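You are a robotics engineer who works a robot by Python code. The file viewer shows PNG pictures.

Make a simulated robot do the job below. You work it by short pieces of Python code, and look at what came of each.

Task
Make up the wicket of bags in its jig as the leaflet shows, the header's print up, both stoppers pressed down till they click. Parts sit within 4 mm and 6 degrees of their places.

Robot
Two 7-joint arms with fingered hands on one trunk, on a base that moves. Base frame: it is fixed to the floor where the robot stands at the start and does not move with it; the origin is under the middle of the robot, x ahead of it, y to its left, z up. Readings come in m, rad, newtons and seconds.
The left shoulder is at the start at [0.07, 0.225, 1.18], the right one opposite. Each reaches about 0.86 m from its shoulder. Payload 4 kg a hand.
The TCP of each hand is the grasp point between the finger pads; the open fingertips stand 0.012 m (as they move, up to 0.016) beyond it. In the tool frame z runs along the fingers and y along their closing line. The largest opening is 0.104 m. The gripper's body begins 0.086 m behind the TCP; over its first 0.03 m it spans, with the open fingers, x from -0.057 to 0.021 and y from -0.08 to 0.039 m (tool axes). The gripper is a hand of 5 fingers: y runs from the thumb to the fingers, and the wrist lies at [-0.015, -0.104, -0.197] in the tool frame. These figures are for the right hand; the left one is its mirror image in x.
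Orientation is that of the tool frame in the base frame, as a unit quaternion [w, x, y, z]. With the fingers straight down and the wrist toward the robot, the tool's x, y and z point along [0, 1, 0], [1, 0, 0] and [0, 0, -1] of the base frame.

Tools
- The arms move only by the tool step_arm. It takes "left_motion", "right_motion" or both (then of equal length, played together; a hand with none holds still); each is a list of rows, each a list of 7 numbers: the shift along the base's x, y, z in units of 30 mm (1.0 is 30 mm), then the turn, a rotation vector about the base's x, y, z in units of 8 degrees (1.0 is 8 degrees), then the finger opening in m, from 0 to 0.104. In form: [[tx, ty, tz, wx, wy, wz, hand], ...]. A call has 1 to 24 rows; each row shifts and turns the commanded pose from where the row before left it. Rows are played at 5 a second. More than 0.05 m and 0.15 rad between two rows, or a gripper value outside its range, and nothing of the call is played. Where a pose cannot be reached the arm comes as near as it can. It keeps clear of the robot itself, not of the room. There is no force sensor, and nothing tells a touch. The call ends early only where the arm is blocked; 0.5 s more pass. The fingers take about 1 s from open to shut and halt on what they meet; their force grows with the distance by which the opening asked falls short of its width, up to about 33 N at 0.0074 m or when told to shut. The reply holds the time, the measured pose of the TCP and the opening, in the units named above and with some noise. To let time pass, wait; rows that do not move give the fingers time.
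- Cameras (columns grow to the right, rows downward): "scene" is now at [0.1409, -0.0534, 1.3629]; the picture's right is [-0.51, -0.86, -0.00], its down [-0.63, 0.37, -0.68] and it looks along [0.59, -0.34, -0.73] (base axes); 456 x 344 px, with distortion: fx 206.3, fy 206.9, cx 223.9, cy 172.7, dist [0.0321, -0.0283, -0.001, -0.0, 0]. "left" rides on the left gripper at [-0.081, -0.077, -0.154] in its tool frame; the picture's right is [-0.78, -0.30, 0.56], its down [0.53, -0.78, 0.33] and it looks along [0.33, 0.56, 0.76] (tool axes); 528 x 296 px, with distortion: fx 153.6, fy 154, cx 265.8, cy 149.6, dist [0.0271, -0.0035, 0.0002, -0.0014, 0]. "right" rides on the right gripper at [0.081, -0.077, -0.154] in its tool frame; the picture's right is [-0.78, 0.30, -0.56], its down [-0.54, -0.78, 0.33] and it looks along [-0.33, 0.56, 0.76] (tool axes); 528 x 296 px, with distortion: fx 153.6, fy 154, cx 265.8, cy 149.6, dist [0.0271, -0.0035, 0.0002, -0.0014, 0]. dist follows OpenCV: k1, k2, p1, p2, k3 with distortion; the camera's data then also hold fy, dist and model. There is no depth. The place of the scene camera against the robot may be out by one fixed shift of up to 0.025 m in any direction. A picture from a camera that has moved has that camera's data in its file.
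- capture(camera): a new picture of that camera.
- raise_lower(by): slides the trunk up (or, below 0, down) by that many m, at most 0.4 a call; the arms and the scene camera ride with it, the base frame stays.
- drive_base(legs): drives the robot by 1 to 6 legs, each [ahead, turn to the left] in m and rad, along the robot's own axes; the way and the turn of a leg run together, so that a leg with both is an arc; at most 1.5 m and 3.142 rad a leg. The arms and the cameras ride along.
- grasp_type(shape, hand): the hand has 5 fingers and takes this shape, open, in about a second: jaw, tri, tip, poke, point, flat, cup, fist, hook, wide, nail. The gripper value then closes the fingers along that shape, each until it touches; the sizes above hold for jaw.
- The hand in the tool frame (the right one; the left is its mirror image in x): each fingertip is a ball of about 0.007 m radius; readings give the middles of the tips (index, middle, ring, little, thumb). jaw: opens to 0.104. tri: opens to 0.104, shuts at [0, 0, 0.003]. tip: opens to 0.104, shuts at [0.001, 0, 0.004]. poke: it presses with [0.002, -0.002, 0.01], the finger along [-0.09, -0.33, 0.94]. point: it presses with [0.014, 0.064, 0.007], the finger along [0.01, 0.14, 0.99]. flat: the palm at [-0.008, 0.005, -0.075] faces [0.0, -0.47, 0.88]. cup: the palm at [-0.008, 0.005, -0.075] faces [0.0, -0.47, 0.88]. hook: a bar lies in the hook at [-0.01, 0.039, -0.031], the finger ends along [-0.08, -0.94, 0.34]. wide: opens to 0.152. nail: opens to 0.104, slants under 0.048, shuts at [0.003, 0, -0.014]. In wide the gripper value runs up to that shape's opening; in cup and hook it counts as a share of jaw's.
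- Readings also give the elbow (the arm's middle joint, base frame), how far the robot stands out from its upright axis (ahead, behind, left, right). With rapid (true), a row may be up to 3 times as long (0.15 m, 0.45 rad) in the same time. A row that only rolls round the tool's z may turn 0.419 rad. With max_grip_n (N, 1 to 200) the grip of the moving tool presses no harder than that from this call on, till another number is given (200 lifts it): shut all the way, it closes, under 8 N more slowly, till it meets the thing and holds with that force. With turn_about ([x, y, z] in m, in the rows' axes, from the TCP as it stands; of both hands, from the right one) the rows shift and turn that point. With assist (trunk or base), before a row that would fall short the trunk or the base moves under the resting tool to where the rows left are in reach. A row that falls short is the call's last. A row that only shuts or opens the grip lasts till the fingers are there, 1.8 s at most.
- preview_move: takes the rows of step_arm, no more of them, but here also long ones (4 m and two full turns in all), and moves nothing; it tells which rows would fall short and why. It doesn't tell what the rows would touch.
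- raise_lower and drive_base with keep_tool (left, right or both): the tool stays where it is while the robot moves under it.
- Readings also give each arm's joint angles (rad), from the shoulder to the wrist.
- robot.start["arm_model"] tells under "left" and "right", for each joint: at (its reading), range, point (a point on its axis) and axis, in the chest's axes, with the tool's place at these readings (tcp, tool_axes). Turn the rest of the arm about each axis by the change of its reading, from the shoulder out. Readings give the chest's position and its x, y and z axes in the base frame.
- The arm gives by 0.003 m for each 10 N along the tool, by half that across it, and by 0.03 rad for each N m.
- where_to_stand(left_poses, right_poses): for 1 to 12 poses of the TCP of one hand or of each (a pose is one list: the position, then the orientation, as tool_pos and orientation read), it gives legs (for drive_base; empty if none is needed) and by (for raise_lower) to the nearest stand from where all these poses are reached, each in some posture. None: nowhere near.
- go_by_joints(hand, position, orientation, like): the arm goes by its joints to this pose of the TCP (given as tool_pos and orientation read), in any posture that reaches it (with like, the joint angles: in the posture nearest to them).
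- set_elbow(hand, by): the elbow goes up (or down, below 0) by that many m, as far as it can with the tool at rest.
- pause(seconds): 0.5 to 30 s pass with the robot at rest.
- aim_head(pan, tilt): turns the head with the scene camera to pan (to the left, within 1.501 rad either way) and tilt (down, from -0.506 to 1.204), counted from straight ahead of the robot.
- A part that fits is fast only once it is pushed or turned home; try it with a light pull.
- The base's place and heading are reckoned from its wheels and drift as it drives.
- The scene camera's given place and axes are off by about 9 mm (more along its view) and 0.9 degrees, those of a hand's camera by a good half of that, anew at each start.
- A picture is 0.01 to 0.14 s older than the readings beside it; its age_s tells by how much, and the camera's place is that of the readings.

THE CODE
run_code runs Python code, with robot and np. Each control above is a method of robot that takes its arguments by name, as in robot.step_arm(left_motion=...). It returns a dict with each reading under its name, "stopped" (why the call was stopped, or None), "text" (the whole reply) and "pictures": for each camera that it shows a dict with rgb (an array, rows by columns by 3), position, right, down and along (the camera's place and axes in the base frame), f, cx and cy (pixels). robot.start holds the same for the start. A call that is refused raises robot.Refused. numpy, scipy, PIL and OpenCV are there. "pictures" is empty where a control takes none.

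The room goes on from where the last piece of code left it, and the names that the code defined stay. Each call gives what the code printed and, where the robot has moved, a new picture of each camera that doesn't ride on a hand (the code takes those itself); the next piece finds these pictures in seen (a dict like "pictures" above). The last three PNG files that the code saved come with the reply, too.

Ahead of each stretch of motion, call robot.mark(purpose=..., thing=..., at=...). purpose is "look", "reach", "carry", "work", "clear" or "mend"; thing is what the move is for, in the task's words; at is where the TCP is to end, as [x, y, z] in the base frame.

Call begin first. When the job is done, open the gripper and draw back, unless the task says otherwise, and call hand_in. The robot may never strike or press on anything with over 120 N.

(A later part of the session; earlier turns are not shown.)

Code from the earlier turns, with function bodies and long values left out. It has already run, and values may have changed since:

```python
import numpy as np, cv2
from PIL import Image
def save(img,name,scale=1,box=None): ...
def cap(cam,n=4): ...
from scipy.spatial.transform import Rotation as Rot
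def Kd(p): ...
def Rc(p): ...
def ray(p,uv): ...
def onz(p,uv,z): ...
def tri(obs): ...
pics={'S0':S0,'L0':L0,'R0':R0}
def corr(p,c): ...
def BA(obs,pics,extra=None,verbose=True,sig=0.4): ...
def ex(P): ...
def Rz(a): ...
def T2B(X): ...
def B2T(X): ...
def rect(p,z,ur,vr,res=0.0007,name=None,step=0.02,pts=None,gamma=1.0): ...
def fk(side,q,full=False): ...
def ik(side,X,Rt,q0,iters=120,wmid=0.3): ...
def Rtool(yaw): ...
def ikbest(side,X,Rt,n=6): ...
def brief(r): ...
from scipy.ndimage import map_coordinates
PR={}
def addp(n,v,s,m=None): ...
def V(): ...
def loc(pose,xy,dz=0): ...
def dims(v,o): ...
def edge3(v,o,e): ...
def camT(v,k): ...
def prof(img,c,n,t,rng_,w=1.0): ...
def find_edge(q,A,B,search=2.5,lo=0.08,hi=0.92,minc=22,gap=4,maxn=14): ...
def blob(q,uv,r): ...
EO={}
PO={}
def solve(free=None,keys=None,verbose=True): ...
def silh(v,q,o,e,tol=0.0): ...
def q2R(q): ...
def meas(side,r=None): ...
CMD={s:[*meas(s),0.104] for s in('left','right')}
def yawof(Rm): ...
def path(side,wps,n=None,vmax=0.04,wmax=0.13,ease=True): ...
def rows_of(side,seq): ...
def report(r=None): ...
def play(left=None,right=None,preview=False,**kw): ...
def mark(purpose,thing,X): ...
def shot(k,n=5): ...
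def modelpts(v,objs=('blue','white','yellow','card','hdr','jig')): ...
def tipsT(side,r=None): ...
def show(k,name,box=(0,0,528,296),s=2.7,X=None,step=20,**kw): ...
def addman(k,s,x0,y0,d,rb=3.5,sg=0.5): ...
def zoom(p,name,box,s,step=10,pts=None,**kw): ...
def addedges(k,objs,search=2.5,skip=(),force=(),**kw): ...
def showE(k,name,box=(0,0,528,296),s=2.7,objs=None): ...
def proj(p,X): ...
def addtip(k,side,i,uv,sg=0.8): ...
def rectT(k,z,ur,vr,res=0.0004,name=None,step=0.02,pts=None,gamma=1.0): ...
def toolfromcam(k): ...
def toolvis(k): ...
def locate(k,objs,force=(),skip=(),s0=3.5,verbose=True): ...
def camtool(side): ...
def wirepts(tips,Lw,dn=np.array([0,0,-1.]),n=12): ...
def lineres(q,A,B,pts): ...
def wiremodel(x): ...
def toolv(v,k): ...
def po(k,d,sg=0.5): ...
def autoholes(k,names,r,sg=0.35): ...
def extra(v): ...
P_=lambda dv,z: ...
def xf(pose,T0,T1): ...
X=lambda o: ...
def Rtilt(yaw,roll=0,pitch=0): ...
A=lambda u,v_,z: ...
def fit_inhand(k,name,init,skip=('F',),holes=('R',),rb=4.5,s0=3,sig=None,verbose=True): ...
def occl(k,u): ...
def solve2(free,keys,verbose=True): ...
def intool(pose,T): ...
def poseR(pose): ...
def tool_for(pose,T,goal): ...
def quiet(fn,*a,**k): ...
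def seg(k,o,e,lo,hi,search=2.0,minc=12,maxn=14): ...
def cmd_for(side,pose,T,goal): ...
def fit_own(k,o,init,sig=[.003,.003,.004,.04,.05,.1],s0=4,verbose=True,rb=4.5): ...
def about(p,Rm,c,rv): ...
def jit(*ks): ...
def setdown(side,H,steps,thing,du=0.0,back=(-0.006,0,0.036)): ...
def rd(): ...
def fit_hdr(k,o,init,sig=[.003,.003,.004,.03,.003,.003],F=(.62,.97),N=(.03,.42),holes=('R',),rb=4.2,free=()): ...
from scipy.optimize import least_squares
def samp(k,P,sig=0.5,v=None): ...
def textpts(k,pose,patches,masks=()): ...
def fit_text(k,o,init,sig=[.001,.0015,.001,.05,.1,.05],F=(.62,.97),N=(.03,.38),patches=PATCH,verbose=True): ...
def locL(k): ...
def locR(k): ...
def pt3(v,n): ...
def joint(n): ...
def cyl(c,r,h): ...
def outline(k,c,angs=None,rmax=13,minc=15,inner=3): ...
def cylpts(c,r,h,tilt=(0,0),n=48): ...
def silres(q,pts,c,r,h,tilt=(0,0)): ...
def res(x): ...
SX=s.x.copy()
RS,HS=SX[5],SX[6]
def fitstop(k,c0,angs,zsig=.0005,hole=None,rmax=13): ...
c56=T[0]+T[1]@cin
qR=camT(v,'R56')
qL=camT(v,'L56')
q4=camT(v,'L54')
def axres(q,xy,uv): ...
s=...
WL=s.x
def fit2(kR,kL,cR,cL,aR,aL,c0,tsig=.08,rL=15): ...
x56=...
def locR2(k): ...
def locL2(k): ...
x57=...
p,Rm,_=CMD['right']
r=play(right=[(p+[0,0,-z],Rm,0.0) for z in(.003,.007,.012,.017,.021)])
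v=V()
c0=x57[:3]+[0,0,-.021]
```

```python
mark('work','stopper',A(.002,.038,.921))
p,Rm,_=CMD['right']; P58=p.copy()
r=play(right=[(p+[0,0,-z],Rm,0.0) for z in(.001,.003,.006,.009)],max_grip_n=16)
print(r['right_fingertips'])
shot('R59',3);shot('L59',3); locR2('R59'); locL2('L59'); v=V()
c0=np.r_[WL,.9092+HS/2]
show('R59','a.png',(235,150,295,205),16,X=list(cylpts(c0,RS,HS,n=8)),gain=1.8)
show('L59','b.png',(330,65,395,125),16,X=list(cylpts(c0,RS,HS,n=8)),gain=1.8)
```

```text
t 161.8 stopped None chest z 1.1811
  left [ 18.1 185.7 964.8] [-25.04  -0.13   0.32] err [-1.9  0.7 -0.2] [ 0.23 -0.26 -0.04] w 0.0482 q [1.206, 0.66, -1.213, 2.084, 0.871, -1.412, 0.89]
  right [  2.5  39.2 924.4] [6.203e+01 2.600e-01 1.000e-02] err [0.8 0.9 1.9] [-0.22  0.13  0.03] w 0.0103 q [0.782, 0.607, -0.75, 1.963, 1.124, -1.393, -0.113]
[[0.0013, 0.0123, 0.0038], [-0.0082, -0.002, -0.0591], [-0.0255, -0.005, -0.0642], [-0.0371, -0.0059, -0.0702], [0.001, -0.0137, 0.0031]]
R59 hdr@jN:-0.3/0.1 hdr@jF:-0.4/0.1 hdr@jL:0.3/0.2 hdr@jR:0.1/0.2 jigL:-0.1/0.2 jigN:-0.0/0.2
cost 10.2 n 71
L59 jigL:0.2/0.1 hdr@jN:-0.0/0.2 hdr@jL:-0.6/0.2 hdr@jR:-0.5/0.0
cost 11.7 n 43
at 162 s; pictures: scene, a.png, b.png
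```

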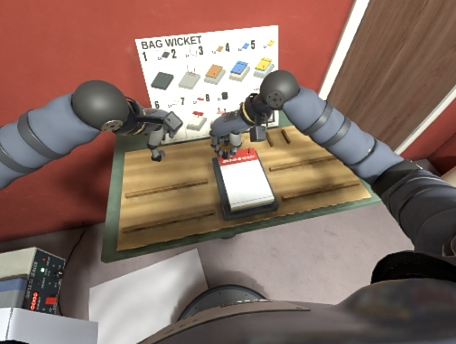

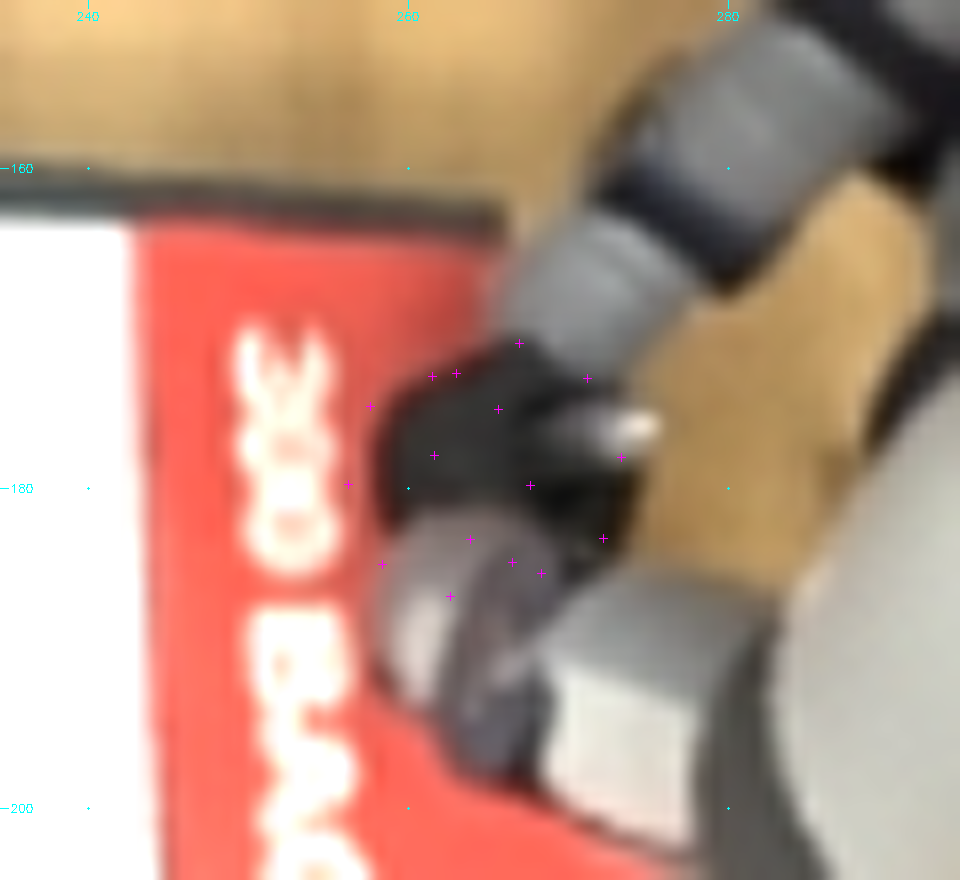

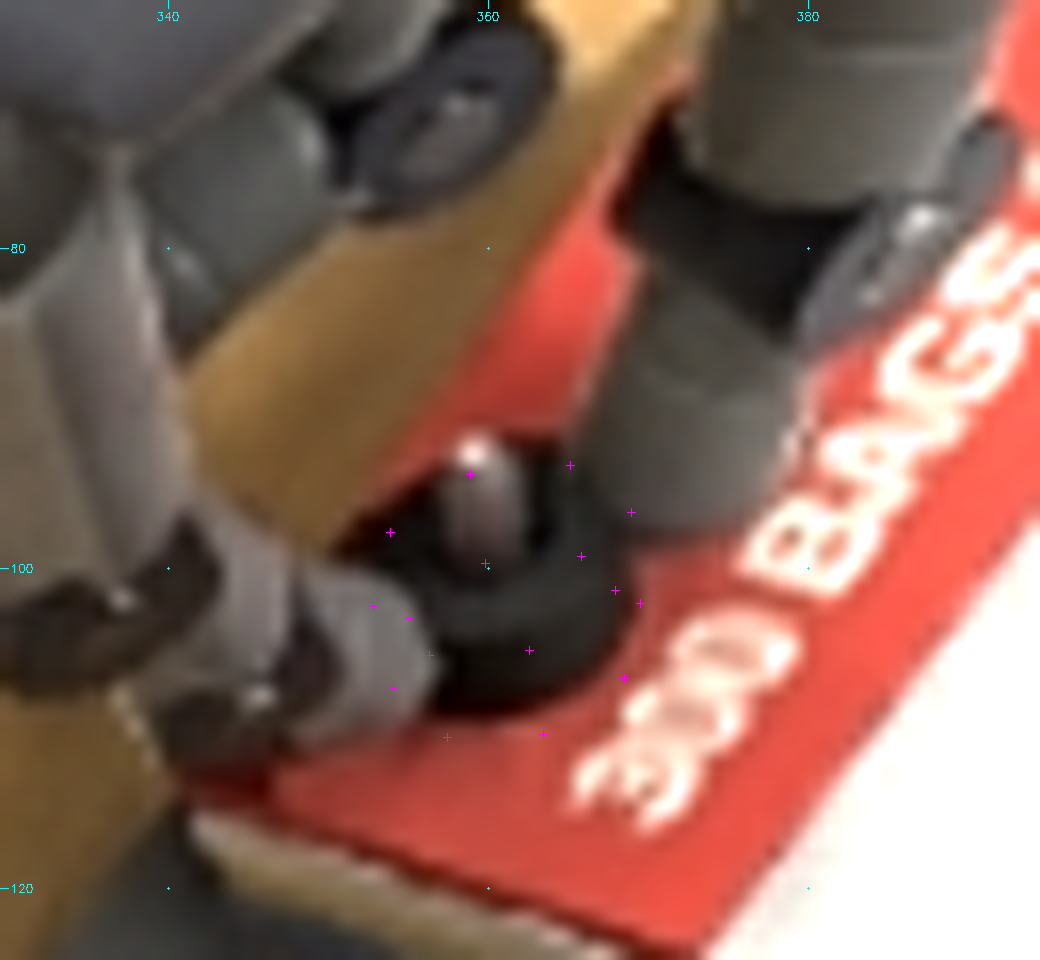

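```python
def lowedge(k,cols=(358.5,359.5,360.5,361.5,362.5),r0=102,r1=114):
    img=pics[k]['rgb'][...,0].astype(np.float32); out=[]
    for cx in cols:
        t=np.arange(r0,r1,.05); s=map_coordinates(img,[t,np.full(len(t),cx)],order=3); g=np.gradient(s); out.append(t[np.argmax(g)])
    return np.round(np.mean(out),2)
p,Rm,_=CMD['right']
r=play(right=[(p+[-.0004,-.0005,-z],Rm,0.0) for z in(.002,.004,.004)])
print(r['right_fingertips'])
shot('R60',3);shot('L60',5); v=V()
print([lowedge(k) for k in('L58','L59','L60')])
show('R60','a.png',(235,150,295,205),16,X=[],gain=1.8)
show('L60','b.png',(330,65,395,125),16,X=[],gain=1.8)
```

```text
t 162.9 stopped None chest z 1.1811
  left [ 17.8 185.8 964.8] [-25.04  -0.13   0.32] err [-2.2  0.8 -0.2] [ 0.23 -0.26 -0.04] w 0.0482 q [1.206, 0.66, -1.213, 2.084, 0.871, -1.412, 0.89]
  right [  1.6  39.6 923. ] [62.13 -0.09 -0.21] err [0.3 1.8 4.5] [-0.02 -0.23  0.13] w 0.0105 q [0.775, 0.609, -0.75, 1.967, 1.121, -1.386, -0.115]
[[0.0013, 0.0123, 0.0038], [-0.0082, -0.002, -0.0591], [-0.0255, -0.005, -0.0642], [-0.0371, -0.0059, -0.0702], [0.001, -0.0137, 0.0031]]
[np.float64(106.71), np.float64(109.52), np.float64(110.35)]
at 163 s; pictures: scene, a.png, b.png
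```

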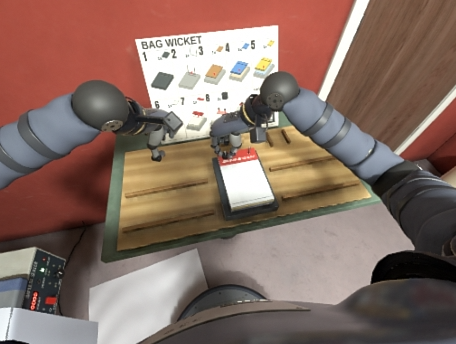

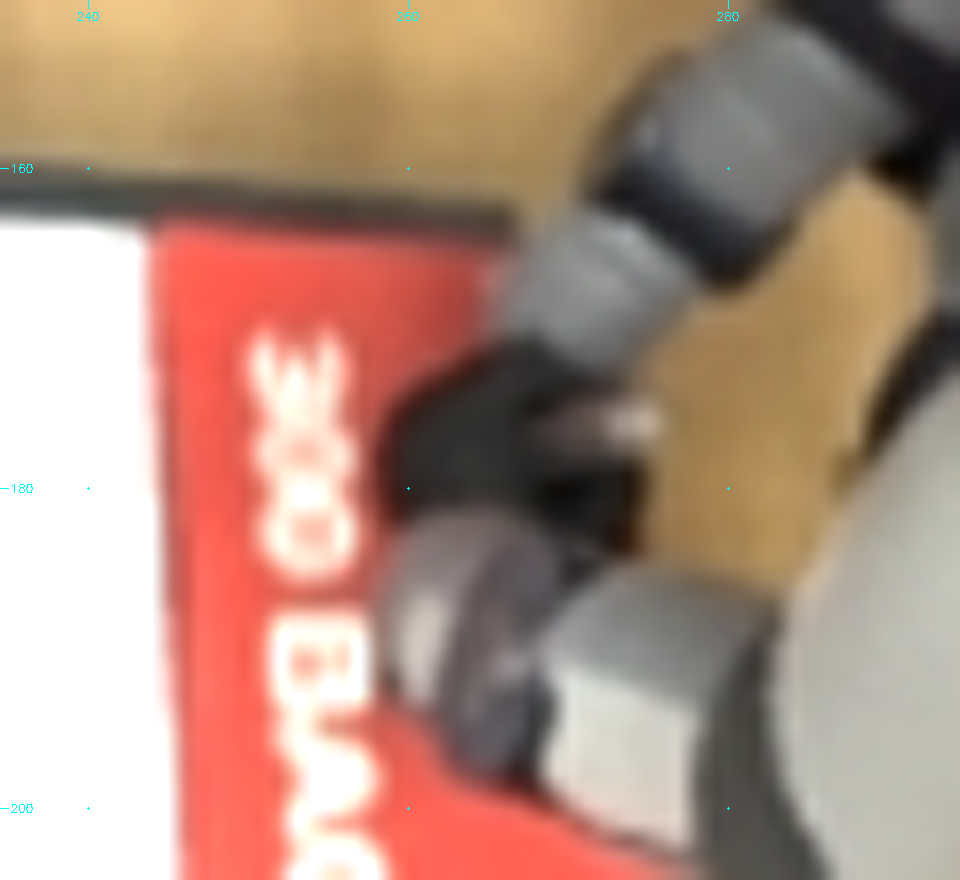

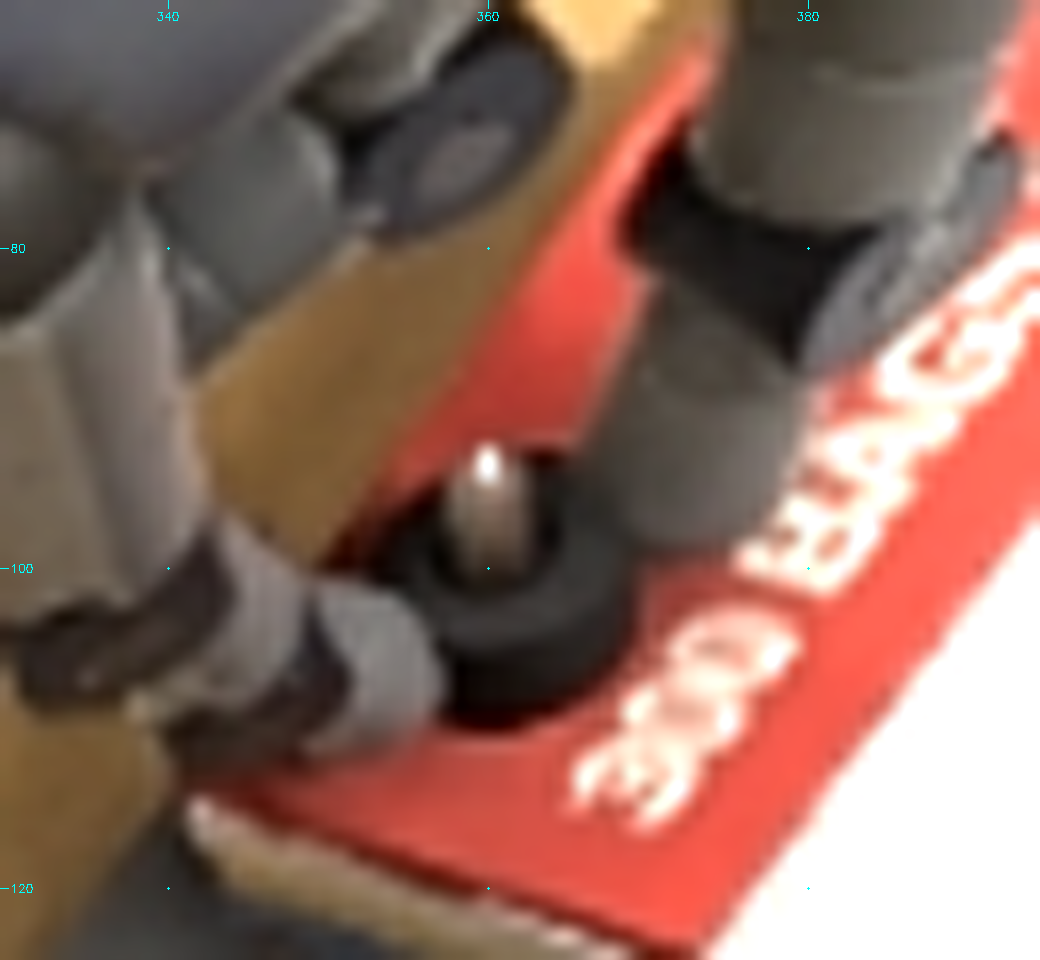

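```python
def textref(k,o='hdr@j',ys=(.040,.028,.012,-.001,-.014,-.027,-.040),minc=.9):
    PO[k]={}
    for c_,u,nc,d in textpts(k,V()[o],[(-.0155,y) for y in ys]):
        if nc>minc: po(k,{'%s#%g,%g'%(o,c_[0],c_[1]):u},.15)
    return len(PO[k])
for k in('L54','R56','L56'): print(k,textref(k))
for k in('R56',): EO[k].pop(('hdr@j','N'),None); EO[k].pop(('jig','R'),None)
solve2(['hdr@j','jL54','jL56','jR56'],['L54','L56','R56'])
for k in('R59','R60'):
    PR['j'+k][2][:]=[.0015]*3+[.002]*3
    for it in range(2):
        EO[k]={}; textref(k); seg(k,'hdr@j','L',.1,.9,1.5); seg(k,'hdr@j','R',.1,.9,1.5); seg(k,'jig','L',.05,.95,2); seg(k,'jig','N',.05,.6,2); solve2(['j'+k],[k],it==1)
# the left camera stands still: give its pictures the pose of L54
def sameL(k,k0='L54'):
    for a in('position','right','down','along'): pics[k][a]=pics[k0][a].copy()
    PR['j'+k][0][:]=PR['j'+k0][0]
for k in('L57','L58','L59','L60'): sameL(k)
v=V()
for k in('L54','L58','L60'): print(k,[(np.round(d,2).tolist(),round(float(n),2)) for _,_,n,d in textpts(k,v['hdr@j'],[(-.0155,y) for y in(.04,.028,-.027,-.04)])])
```

```text
L54 6
R56 7
L56 6
L54 jigL:-0.1/0.3 hdr@jN:-1.1/0.1 hdr@jL:0.0/0.1 hdr@jF:0.0/0.1 hdr@jR:0.2/0.1 jigF:-0.5/0.0 hdr@j#-0.0155,0.04:(0.2,-0.0) hdr@j#-0.0155,0.028:(0.1,0.1) hdr@j#-0.0155,0.012:(0.1,0.0) hdr@j#-0.0155,-0.001:(0.1,0.2) hdr@j#-0.0155,-0.014:(0.2,0.2) hdr@j#-0.0155,-0.027:(-0.0,0.4)
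R56 hdr@jF:-0.0/0.1 hdr@jL:0.1/0.1 hdr@jR:0.2/0.1 jigL:0.0/0.2 jigN:-0.0/0.1 hdr@j#-0.0155,0.04:(0.0,0.0) hdr@j#-0.0155,0.028:(0.1,-0.0) hdr@j#-0.0155,0.012:(-0.0,0.1) hdr@j#-0.0155,-0.001:(0.0,-0.1) hdr@j#-0.0155,-0.014:(-0.1,0.1) hdr@j#-0.0155,-0.027:(-0.2,-0.0) hdr@j#-0.0155,-0.04:(-0.1,-0.1)
L56 jigL:-0.1/0.3 hdr@jN:-1.0/0.1 hdr@jL:0.0/0.1 hdr@jR:0.2/0.1 hdr@jF:0.2/0.0 jigF:-0.5/0.0 hdr@j#-0.0155,0.04:(0.2,0.0) hdr@j#-0.0155,0.028:(0.1,0.1) hdr@j#-0.0155,0.012:(0.1,0.0) hdr@j#-0.0155,-0.001:(0.1,0.2) hdr@j#-0.0155,-0.014:(0.2,0.2) hdr@j#-0.0155,-0.027:(-0.0,0.4)
hdr@j [  2.4   3.5 908.   15.9  20.1  -1.4] +- [0.3 0.2 0.6 2.8 4.8 4.5]
cost 67.3 n 209
R59 hdr@jL:0.2/0.2 hdr@jR:0.2/0.1 jigL:-0.1/0.2 jigN:-0.0/0.2 hdr@j#-0.0155,0.04:(0.0,-0.1) hdr@j#-0.0155,0.028:(0.2,-0.0) hdr@j#-0.0155,0.012:(0.0,0.1) hdr@j#-0.0155,-0.001:(-0.0,-0.1) hdr@j#-0.0155,-0.014:(-0.1,0.1) hdr@j#-0.0155,-0.027:(-0.2,-0.0) hdr@j#-0.0155,-0.04:(-0.1,-0.2)
cost 8.5 n 65
R60 hdr@jL:0.2/0.2 hdr@jR:0.2/0.0 jigL:-0.1/0.2 jigN:-0.1/0.1 hdr@j#-0.0155,0.04:(0.2,-0.0) hdr@j#-0.0155,0.028:(0.2,-0.0) hdr@j#-0.0155,0.012:(0.1,0.1) hdr@j#-0.0155,-0.001:(-0.1,-0.1) hdr@j#-0.0155,-0.014:(-0.1,0.0) hdr@j#-0.0155,-0.027:(-0.1,-0.1) hdr@j#-0.0155,-0.04:(-0.1,-0.2)
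cost 9.2 n 65
L54 [([-0.16, 0.03], 0.98), ([-0.06, -0.06], 0.99), ([0.03, -0.39], 0.91), ([-0.04, -0.2], 0.89)]
L58 [([-0.04, 0.25], 0.98), ([0.12, 0.22], 0.98), ([0.28, -0.11], 0.92), ([0.23, 0.06], 0.89)]
L60 [([-0.18, 0.07], 0.97), ([0.07, 0.05], 0.95), ([0.02, -0.28], 0.92), ([-0.07, -0.09], 0.89)]
at 163 s; pictures: none, as the robot has not moved
```

```python
for k in('L54','L56'): EO[k].pop(('hdr@j','N'),None)
solve2(['hdr@j','jL54','jL56','jR56','jR59','jR60'],['L54','L56','R56','R59','R60'],False)
for k in('L57','L58','L59','L60'): sameL(k)
v=V(); print(v['hdr@j'], loc(v['hdr@j'],[(0,.035),(0,-.035)]))
c0=np.r_[.002,.038,.9092+HS/2]
x60=fit2('R60','L60',(266,178),(360.5,101.5),np.r_[np.arange(160,255,8),np.arange(20,45,8)],np.r_[np.arange(-160,-125,8),np.arange(0,110,8)],c0,tsig=.02,rL=13)
```

```text
[0.00270092 0.00319054 0.90817413 0.01641309 0.01478126 0.00285818] [[ 0.00212729  0.03818201  0.90869145]
 [ 0.00327455 -0.03180094  0.9076568 ]]
stopper [-7.000e-01  3.820e+01  9.149e+02] tilt deg [-0.1  5.5] +- [1.1 6.5] bottom [ -1.3  38.2 908.6] rms 4.5 16 19 tool [7.000e-01 3.900e+01 9.215e+02] in tool [ 0.9 -1.3  6.6]
at 163 s; pictures: a.png, b.png
```

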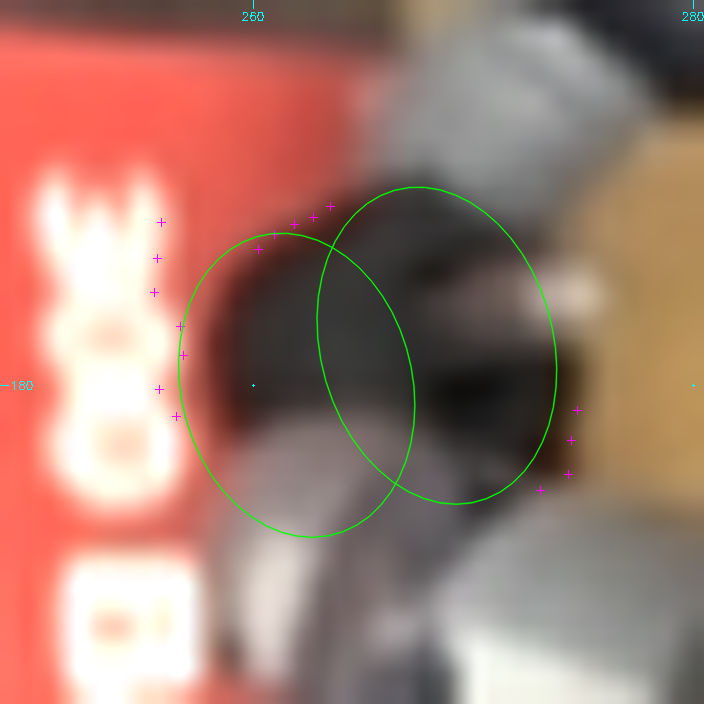

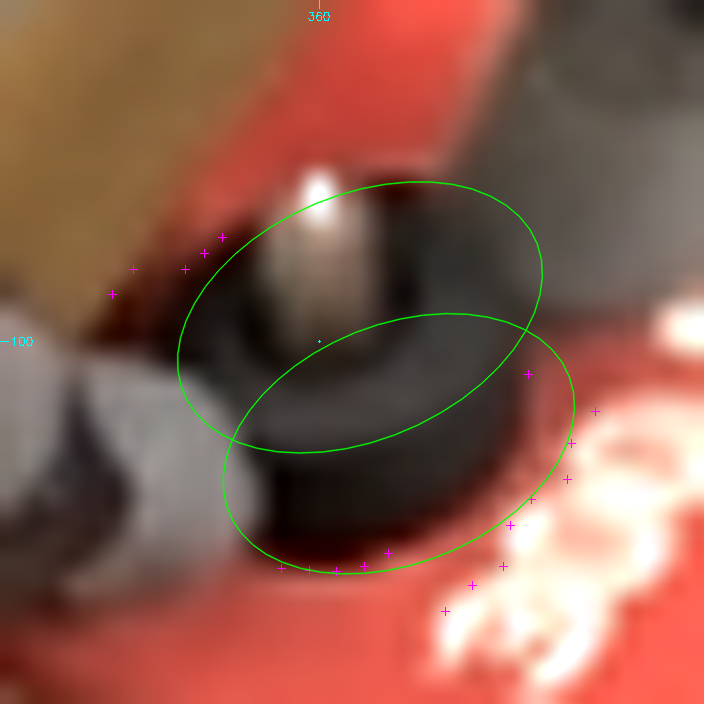

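```python
def outline(k,c,angs=None,rmax=13,minc=15,inner=3):
    img=pics[k]['rgb'].astype(np.float32)[...,0]; out=[]
    for a in (np.arange(0,360,12) if angs is None else angs):
        d=np.array([np.cos(np.radians(a)),np.sin(np.radians(a))]); t=np.arange(inner,rmax,.1); P=np.array(c)+t[:,None]*d
        s=map_coordinates(img,[P[:,1],P[:,0]],order=3,mode='nearest'); g=np.gradient(s,.1)
        i=np.argmax(g)
        if g[i]>minc and 0<i<len(t)-1: out.append(P[i])
    return np.array(out)
x60=fit2('R60','L60',(266,178),(360.5,101.5),np.r_[np.arange(160,255,8),np.arange(15,35,8)],np.r_[np.arange(-135,-120,8),np.arange(0,110,8)],c0,tsig=.03,rL=11)
```

```text
stopper [9.000e-01 3.860e+01 9.148e+02] tilt deg [ 1.  -0.1] +- [2.  1.6] bottom [9.000e-01 3.870e+01 9.085e+02] rms 2.97 15 15 tool [7.000e-01 3.900e+01 9.215e+02] in tool [-0.4 -0.3  6.7]
at 163 s; pictures: a.png, b.png
```

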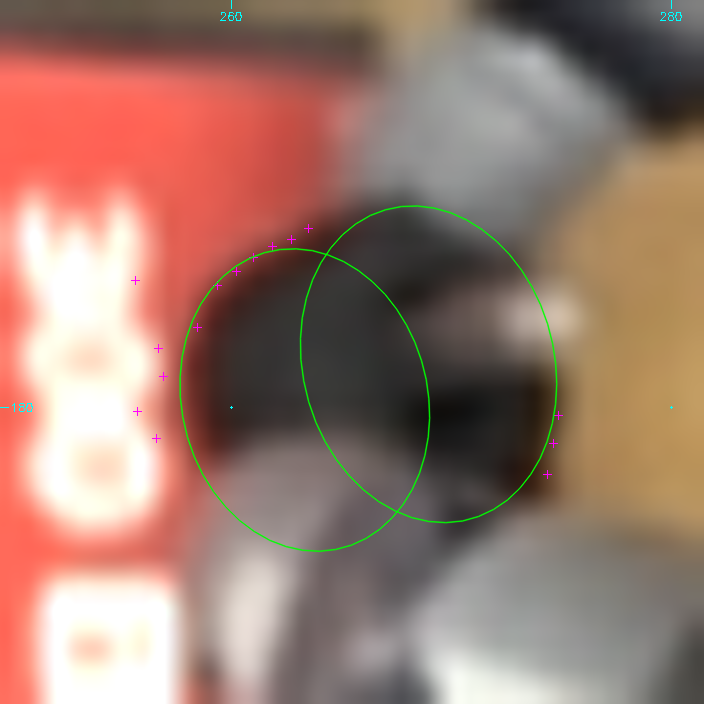

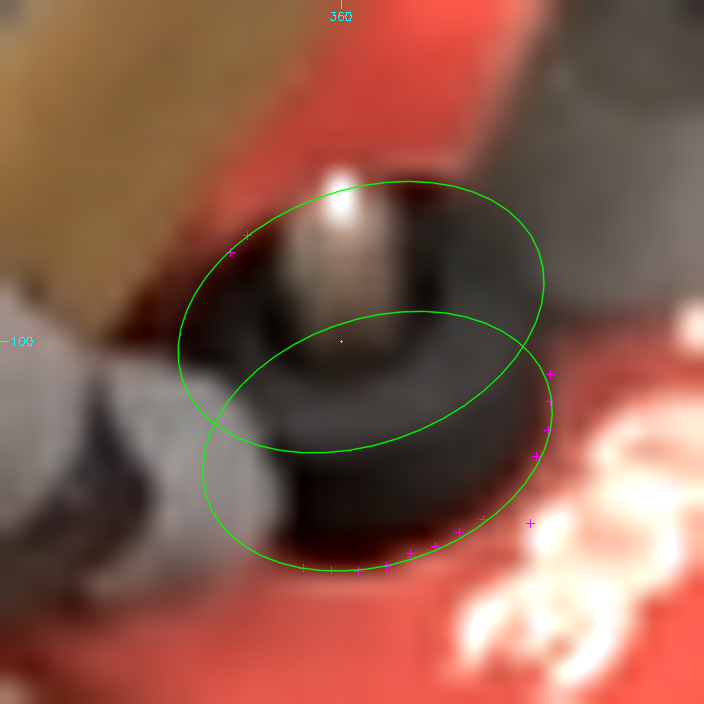

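```python
p,Rm,_=CMD['right']
r=play(right=[(p+[0,-.0004,-z],Rm,0.0) for z in(.002,.004,.004)],max_grip_n=24)
print(r['right_fingertips'])
shot('R61',3);shot('L61',5); sameL('L61'); v=V()
print([lowedge(k) for k in('L59','L60','L61')])
show('R61','a.png',(235,150,295,205),16,X=[],gain=1.8)
show('L61','b.png',(330,65,395,125),16,X=[],gain=1.8)
```

```text
t 163.5 stopped None chest z 1.1817
  left [ 16.8 186.8 966.2] [-25.04  -0.13   0.32] err [-3.2  1.8  1.2] [ 0.23 -0.26 -0.04] w 0.0482 q [1.206, 0.66, -1.215, 2.084, 0.871, -1.412, 0.89]
  right [  1.3  39.2 921.8] [62.13 -0.2  -0.17] err [-0.   1.8  7.3] [ 0.1  -0.24  0.13] w 0.01 q [0.771, 0.611, -0.749, 1.965, 1.119, -1.379, -0.12]
[[0.0011, 0.0118, 0.0043], [-0.0082, -0.002, -0.0591], [-0.0255, -0.005, -0.0642], [-0.0371, -0.0059, -0.0702], [-0.0004, -0.0142, 0.0027]]
[np.float64(109.52), np.float64(110.35), np.float64(109.96)]
at 164 s; pictures: scene, a.png, b.png
```

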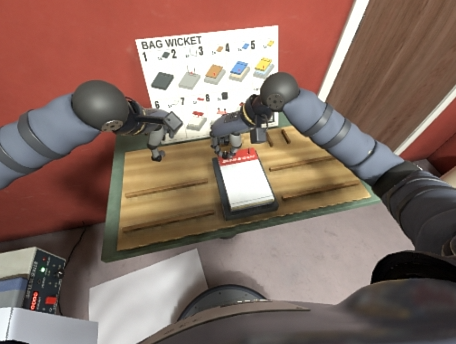

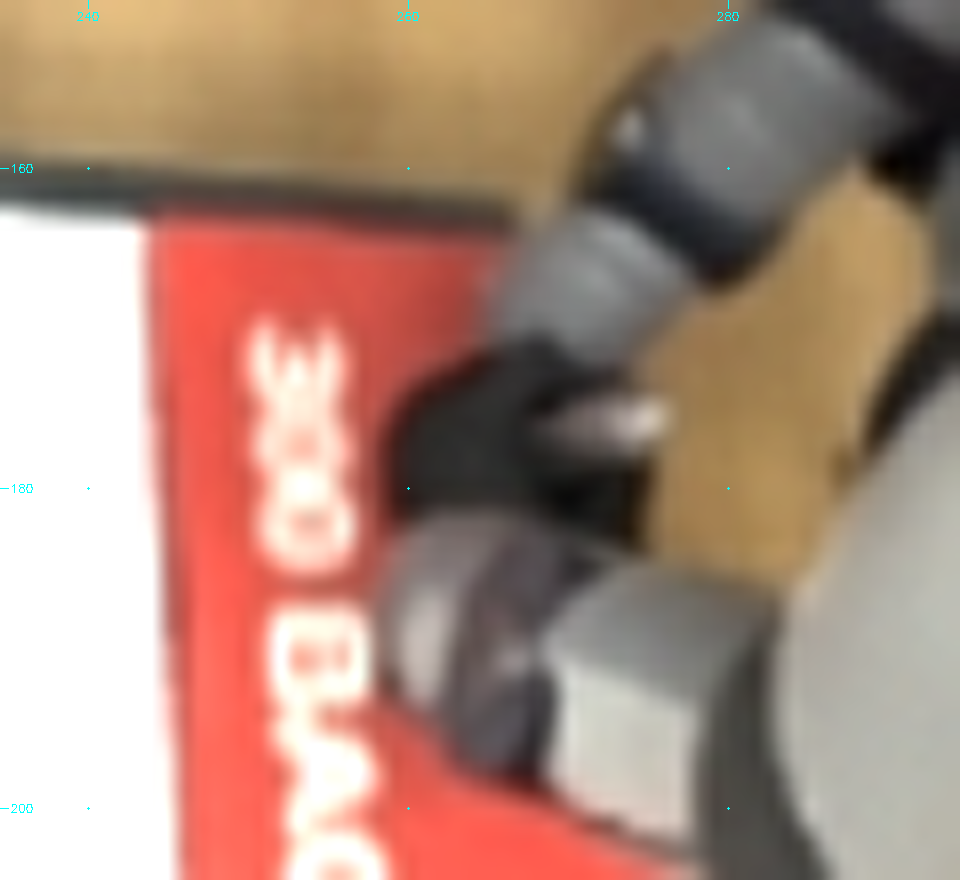

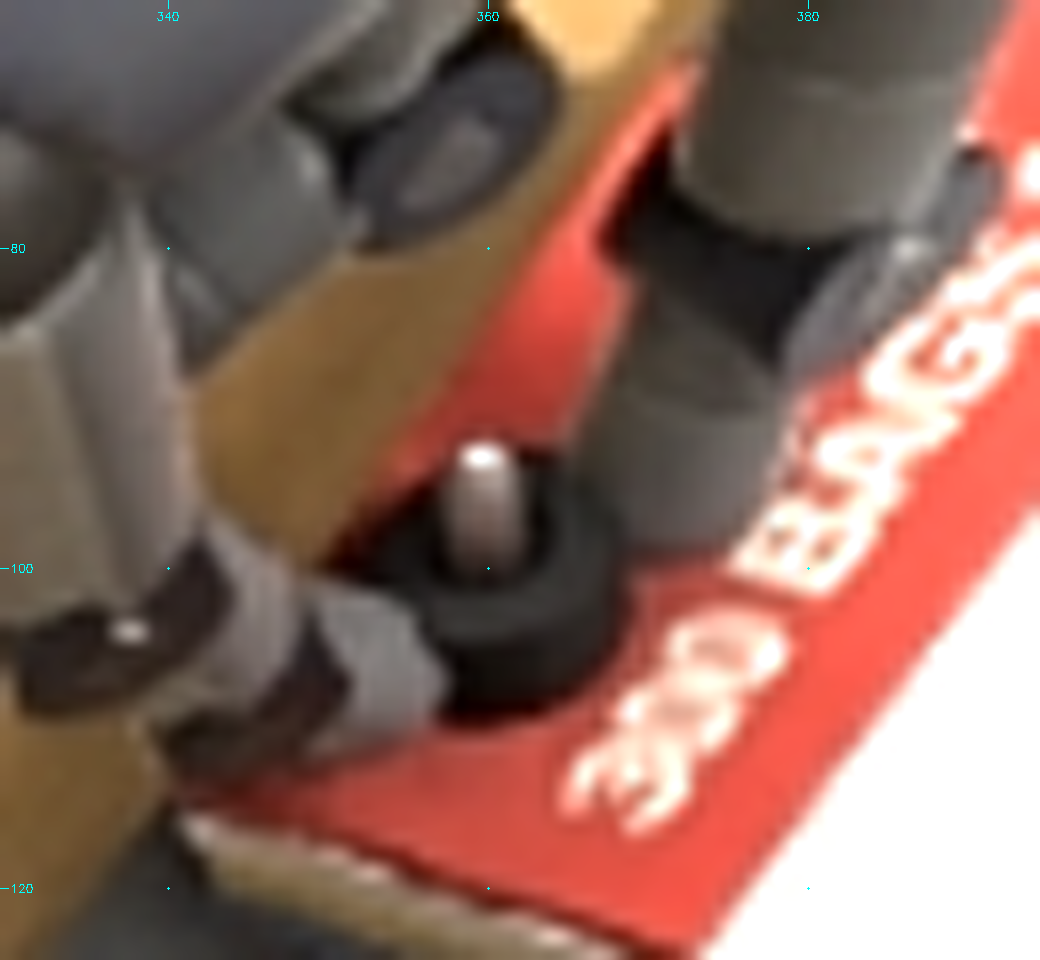

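```python
p,Rm,_=CMD['right']; P61=p.copy()
r=play(right=[(p+[0,.0005,z],Rm,0.0) for z in(.004,.008)])
shot('L62',3); sameL('L62')
r=play(right=[(p+[0,.0005,z],Rm,0.0) for z in(.010,.012,.0135)],max_grip_n=6)
print(r['right_fingertips'])
shot('R63',3);shot('L63',5); sameL('L63'); v=V()
print([lowedge(k) for k in('L60','L61','L62','L63')])
show('R63','a.png',(235,150,295,205),16,X=[],gain=1.8)
show('L62','b.png',(330,65,395,125),16,X=[],gain=1.8)
show('L63','c.png',(330,65,395,125),16,X=[],gain=1.8)
```

```text
t 164.2 stopped None chest z 1.1805
  left [ 18.4 186.1 964.8] [-25.04  -0.03   0.36] err [-1.6  1.1 -0.2] [ 0.31 -0.18 -0.04] w 0.0482 q [1.208, 0.66, -1.213, 2.084, 0.871, -1.412, 0.89]
  right [  1.9  38.9 923.6] [62.03  0.21 -0.09] err [0.6 1.  1.1] [-0.23  0.02  0.03] w 0.0095 q [0.78, 0.607, -0.75, 1.967, 1.122, -1.393, -0.112]
t 165.3 stopped None chest z 1.1807
  left [ 18.4 186.2 964.7] [-25.04  -0.03   0.36] err [-1.6  1.2 -0.3] [ 0.31 -0.18 -0.04] w 0.0482 q [1.206, 0.661, -1.213, 2.084, 0.871, -1.412, 0.89]
  right [  2.   38.6 928.5] [ 6.228e+01  1.100e-01 -5.000e-02] err [0.7 0.7 0.5] [-0.11  0.01  0.28] w 0.0096 q [0.791, 0.607, -0.745, 1.969, 1.133, -1.401, -0.108]
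[[0.001, 0.0127, 0.0043], [-0.0082, -0.002, -0.0591], [-0.0255, -0.005, -0.0642], [-0.0371, -0.0059, -0.0702], [0.0016, -0.0147, 0.0044]]
[np.float64(110.35), np.float64(109.96), np.float64(109.78), np.float64(107.06)]
at 165 s; pictures: scene, a.png, b.png, c.png
```

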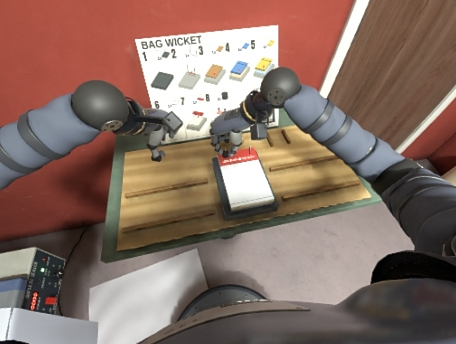

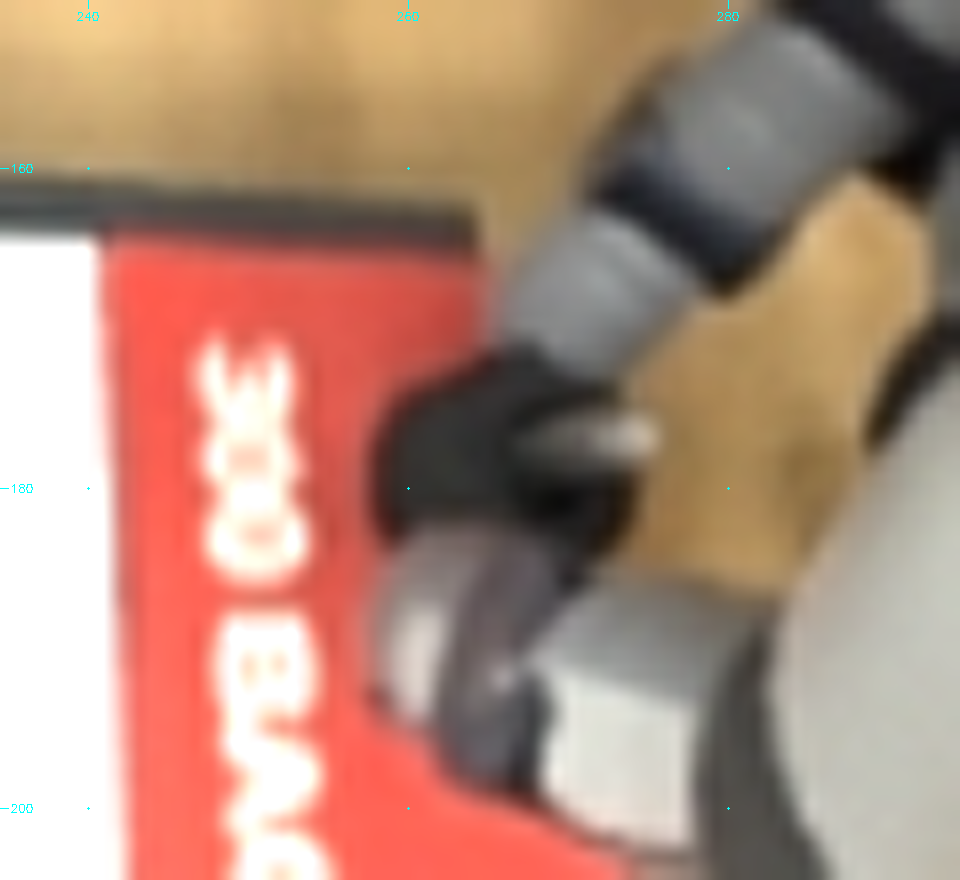

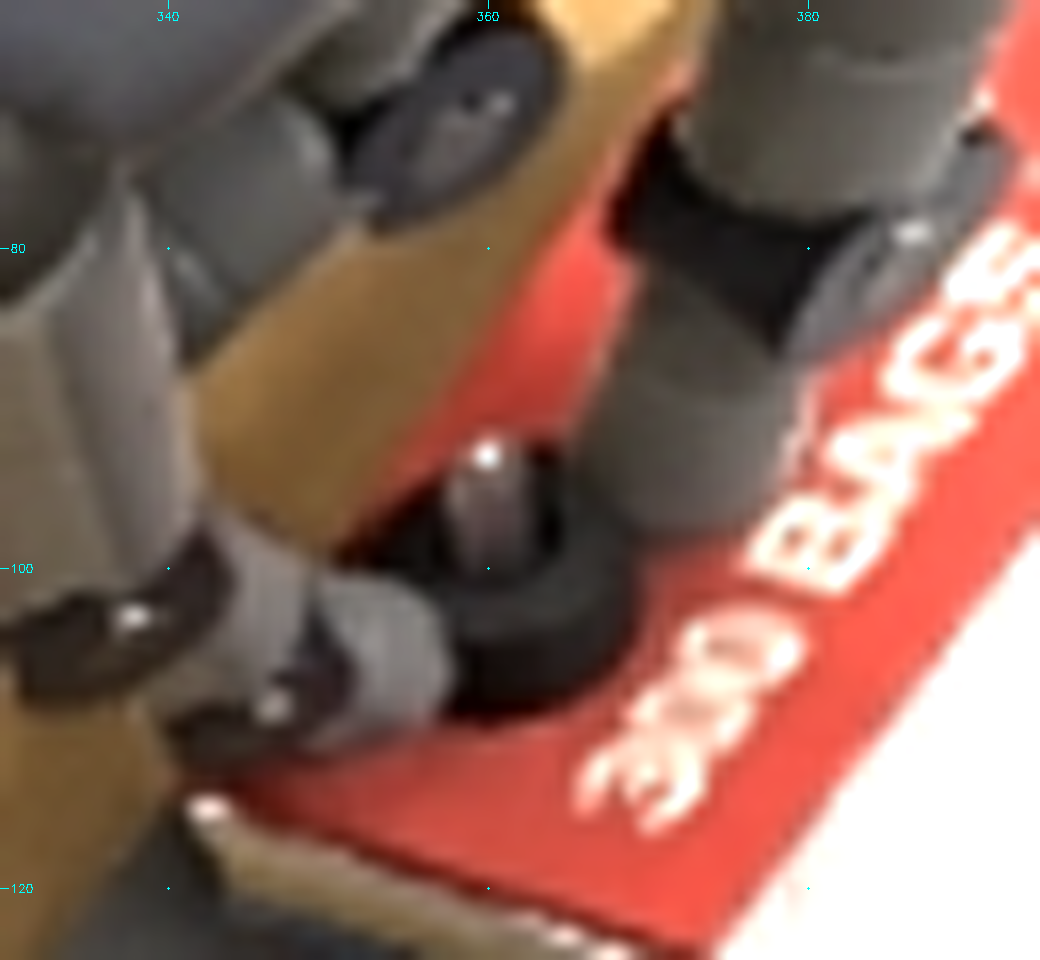

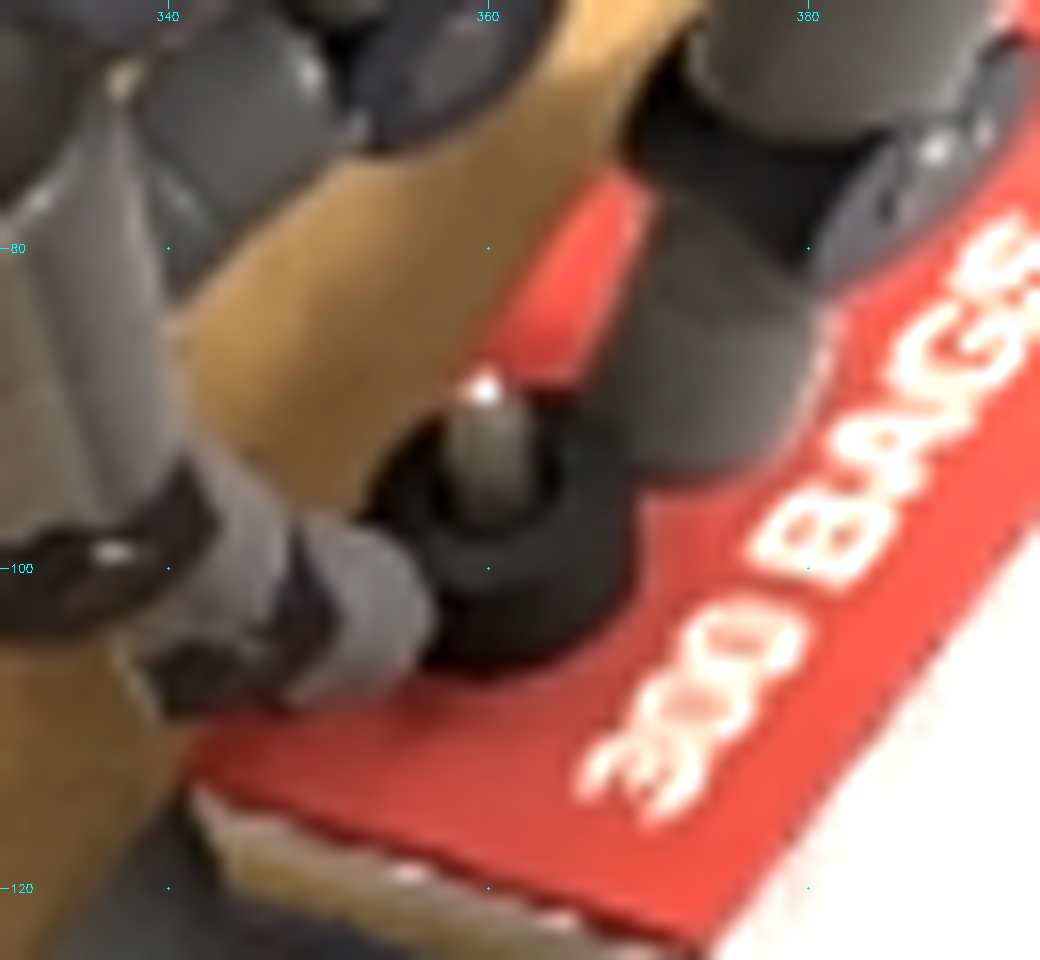

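```python
def strip(keys,box,s,name,gain=1.5):
    ims=[]
    for k in keys:
        show(k,'t.png',box,s,X=[],gain=gain); ims.append(np.array(Image.open('t.png')))
    Image.fromarray(np.concatenate(ims,1)).save(name)
strip(['L54','L60','L62','L63'],(378,28,412,70),10,'a.png')
strip(['R59','R60','R61','R63'],(250,225,290,275),9,'b.png')
strip(['L58','L59','L60','L61','L62','L63'],(347,82,373,114),9,'c.png',2.2)
```

```text
at 165 s; pictures: b.png, t.png, c.png
```

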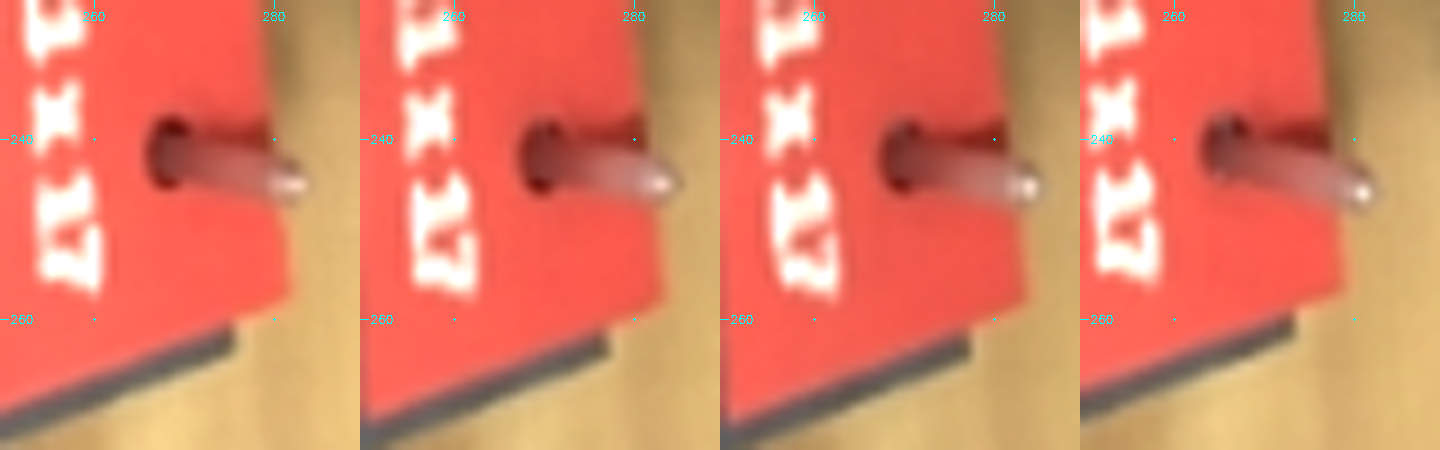

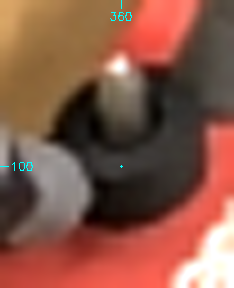

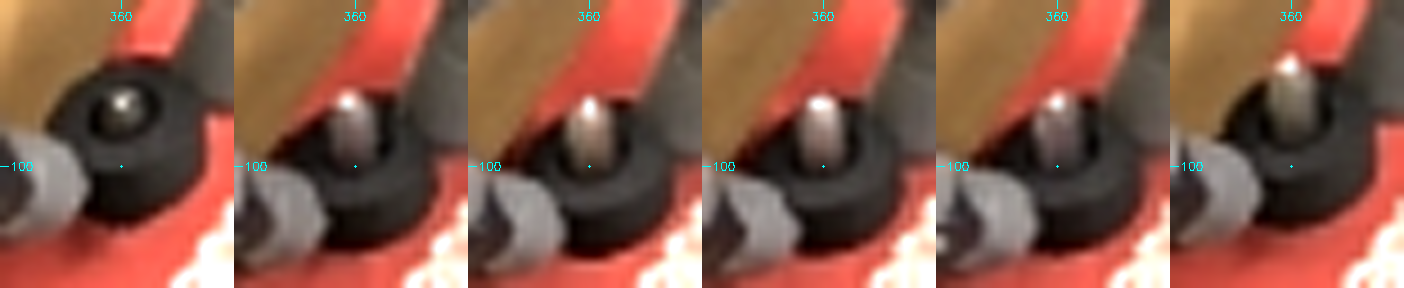

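```python
p,Rm,_=CMD['right']
r=play(right=[(p+[0,-.0003,-z],Rm,0.0) for z in(.003,.006,.0075)],max_grip_n=12)
shot('L64',3); sameL('L64'); print(lowedge('L64'))
mark('clear','stopper',A(.002,.03,.96))
p,Rm,_=CMD['right']
r=play(right=[(p+[0,0,.001],Rm,0.030),(p+[0,0,.010],Rm,0.030)],max_grip_n=200)
mark('reach','stopper',A(.1038,-.2976,.864))
seq=path('right',[(A(.002,.036,.958),None,None),(A(.02,-.04,.972),Rtool(64),None),(A(.09,-.255,.93),Rtool(69),None),(A(.1035,-.2975,.888),Rtool(70),None),(A(.1035,-.2985,.866),Rtool(70),0.030)],vmax=0.035)
print(len(seq),[np.round(s[0]*1000).tolist() for s in seq])
r=play(right=seq)
print(r['right_fingertips'])
shot('R65');shot('L65'); sameL('L65'); print(lowedge('L65'))
c2=np.r_[SX[3:5],SX[2]]
c2=fitstop('R65',c2,np.arange(130,380,10),.001)
show('R65','a.png',(220,140,320,230),11,X=list(cylpts(c2,RS,HS,n=8))+list(tipsT('right')))
show('L65','b.png',(320,25,440,135),9,X=[],gain=1.3)
```

```text
t 166.2 stopped None chest z 1.1808
  left [ 17.9 186.2 964.9] [-25.04  -0.13   0.32] err [-2.1  1.2 -0.1] [ 0.23 -0.26 -0.04] w 0.0482 q [1.206, 0.661, -1.215, 2.084, 0.871, -1.412, 0.89]
  right [  1.7  38.4 923.9] [ 6.203e+01  1.100e-01 -5.000e-02] err [0.4 0.8 3.4] [-0.11  0.01  0.03] w 0.0104 q [0.778, 0.609, -0.75, 1.965, 1.124, -1.389, -0.115]
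109.49
t 167.1 stopped None chest z 1.1807
  left [ 18.1 186.2 964.7] [-25.04  -0.03   0.36] err [-1.9  1.2 -0.3] [ 0.31 -0.18 -0.04] w 0.0482 q [1.206, 0.66, -1.213, 2.084, 0.871, -1.412, 0.89]
  right [  2.1  38.8 931.4] [6.203e+01 1.500e-01 6.000e-02] err [0.8 1.2 0.9] [-0.11  0.12  0.03] w 0.0264 q [0.794, 0.609, -0.744, 1.972, 1.136, -1.407, -0.105]
14 [[2.0, 37.0, 950.0], [5.0, 26.0, 964.0], [13.0, -10.0, 970.0], [22.0, -46.0, 972.0], [31.0, -77.0, 971.0], [41.0, -109.0, 967.0], [51.0, -141.0, 963.0], [62.0, -172.0, 956.0], [72.0, -202.0, 948.0], [82.0, -231.0, 939.0], [91.0, -257.0, 929.0], [100.0, -285.0, 910.0], [104.0, -298.0, 883.0], [104.0, -298.0, 866.0]]
t 170.3 stopped None chest z 1.1807
  left [ 18.  185.9 964.8] [-25.04  -0.13   0.32] err [-2.   0.9 -0.2] [ 0.23 -0.26 -0.04] w 0.0482 q [1.206, 0.661, -1.213, 2.084, 0.871, -1.412, 0.89]
  right [ 104.7 -297.7  868. ] [ 6.975e+01  1.100e-01 -4.000e-02] err [1.2 0.8 2. ] [-0.11  0.   -0.25] w 0.0314 q [0.899, 0.801, -0.52, 0.922, 1.527, -1.541, -1.36]
[[-0.0004, 0.0233, 0.0035], [-0.0087, -0.004, -0.0473], [-0.025, -0.0061, -0.055], [-0.0357, -0.0078, -0.0624], [-0.0004, -0.0228, 0.0028]]
109.6
R65 25 stopper [ 103.4 -299.1  857.3] tool [ 104.  -298.9  868.2] in tool [ 0.5 -0.3 10.8] rms 0.38
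at 170 s; pictures: scene, a.png, b.png
```

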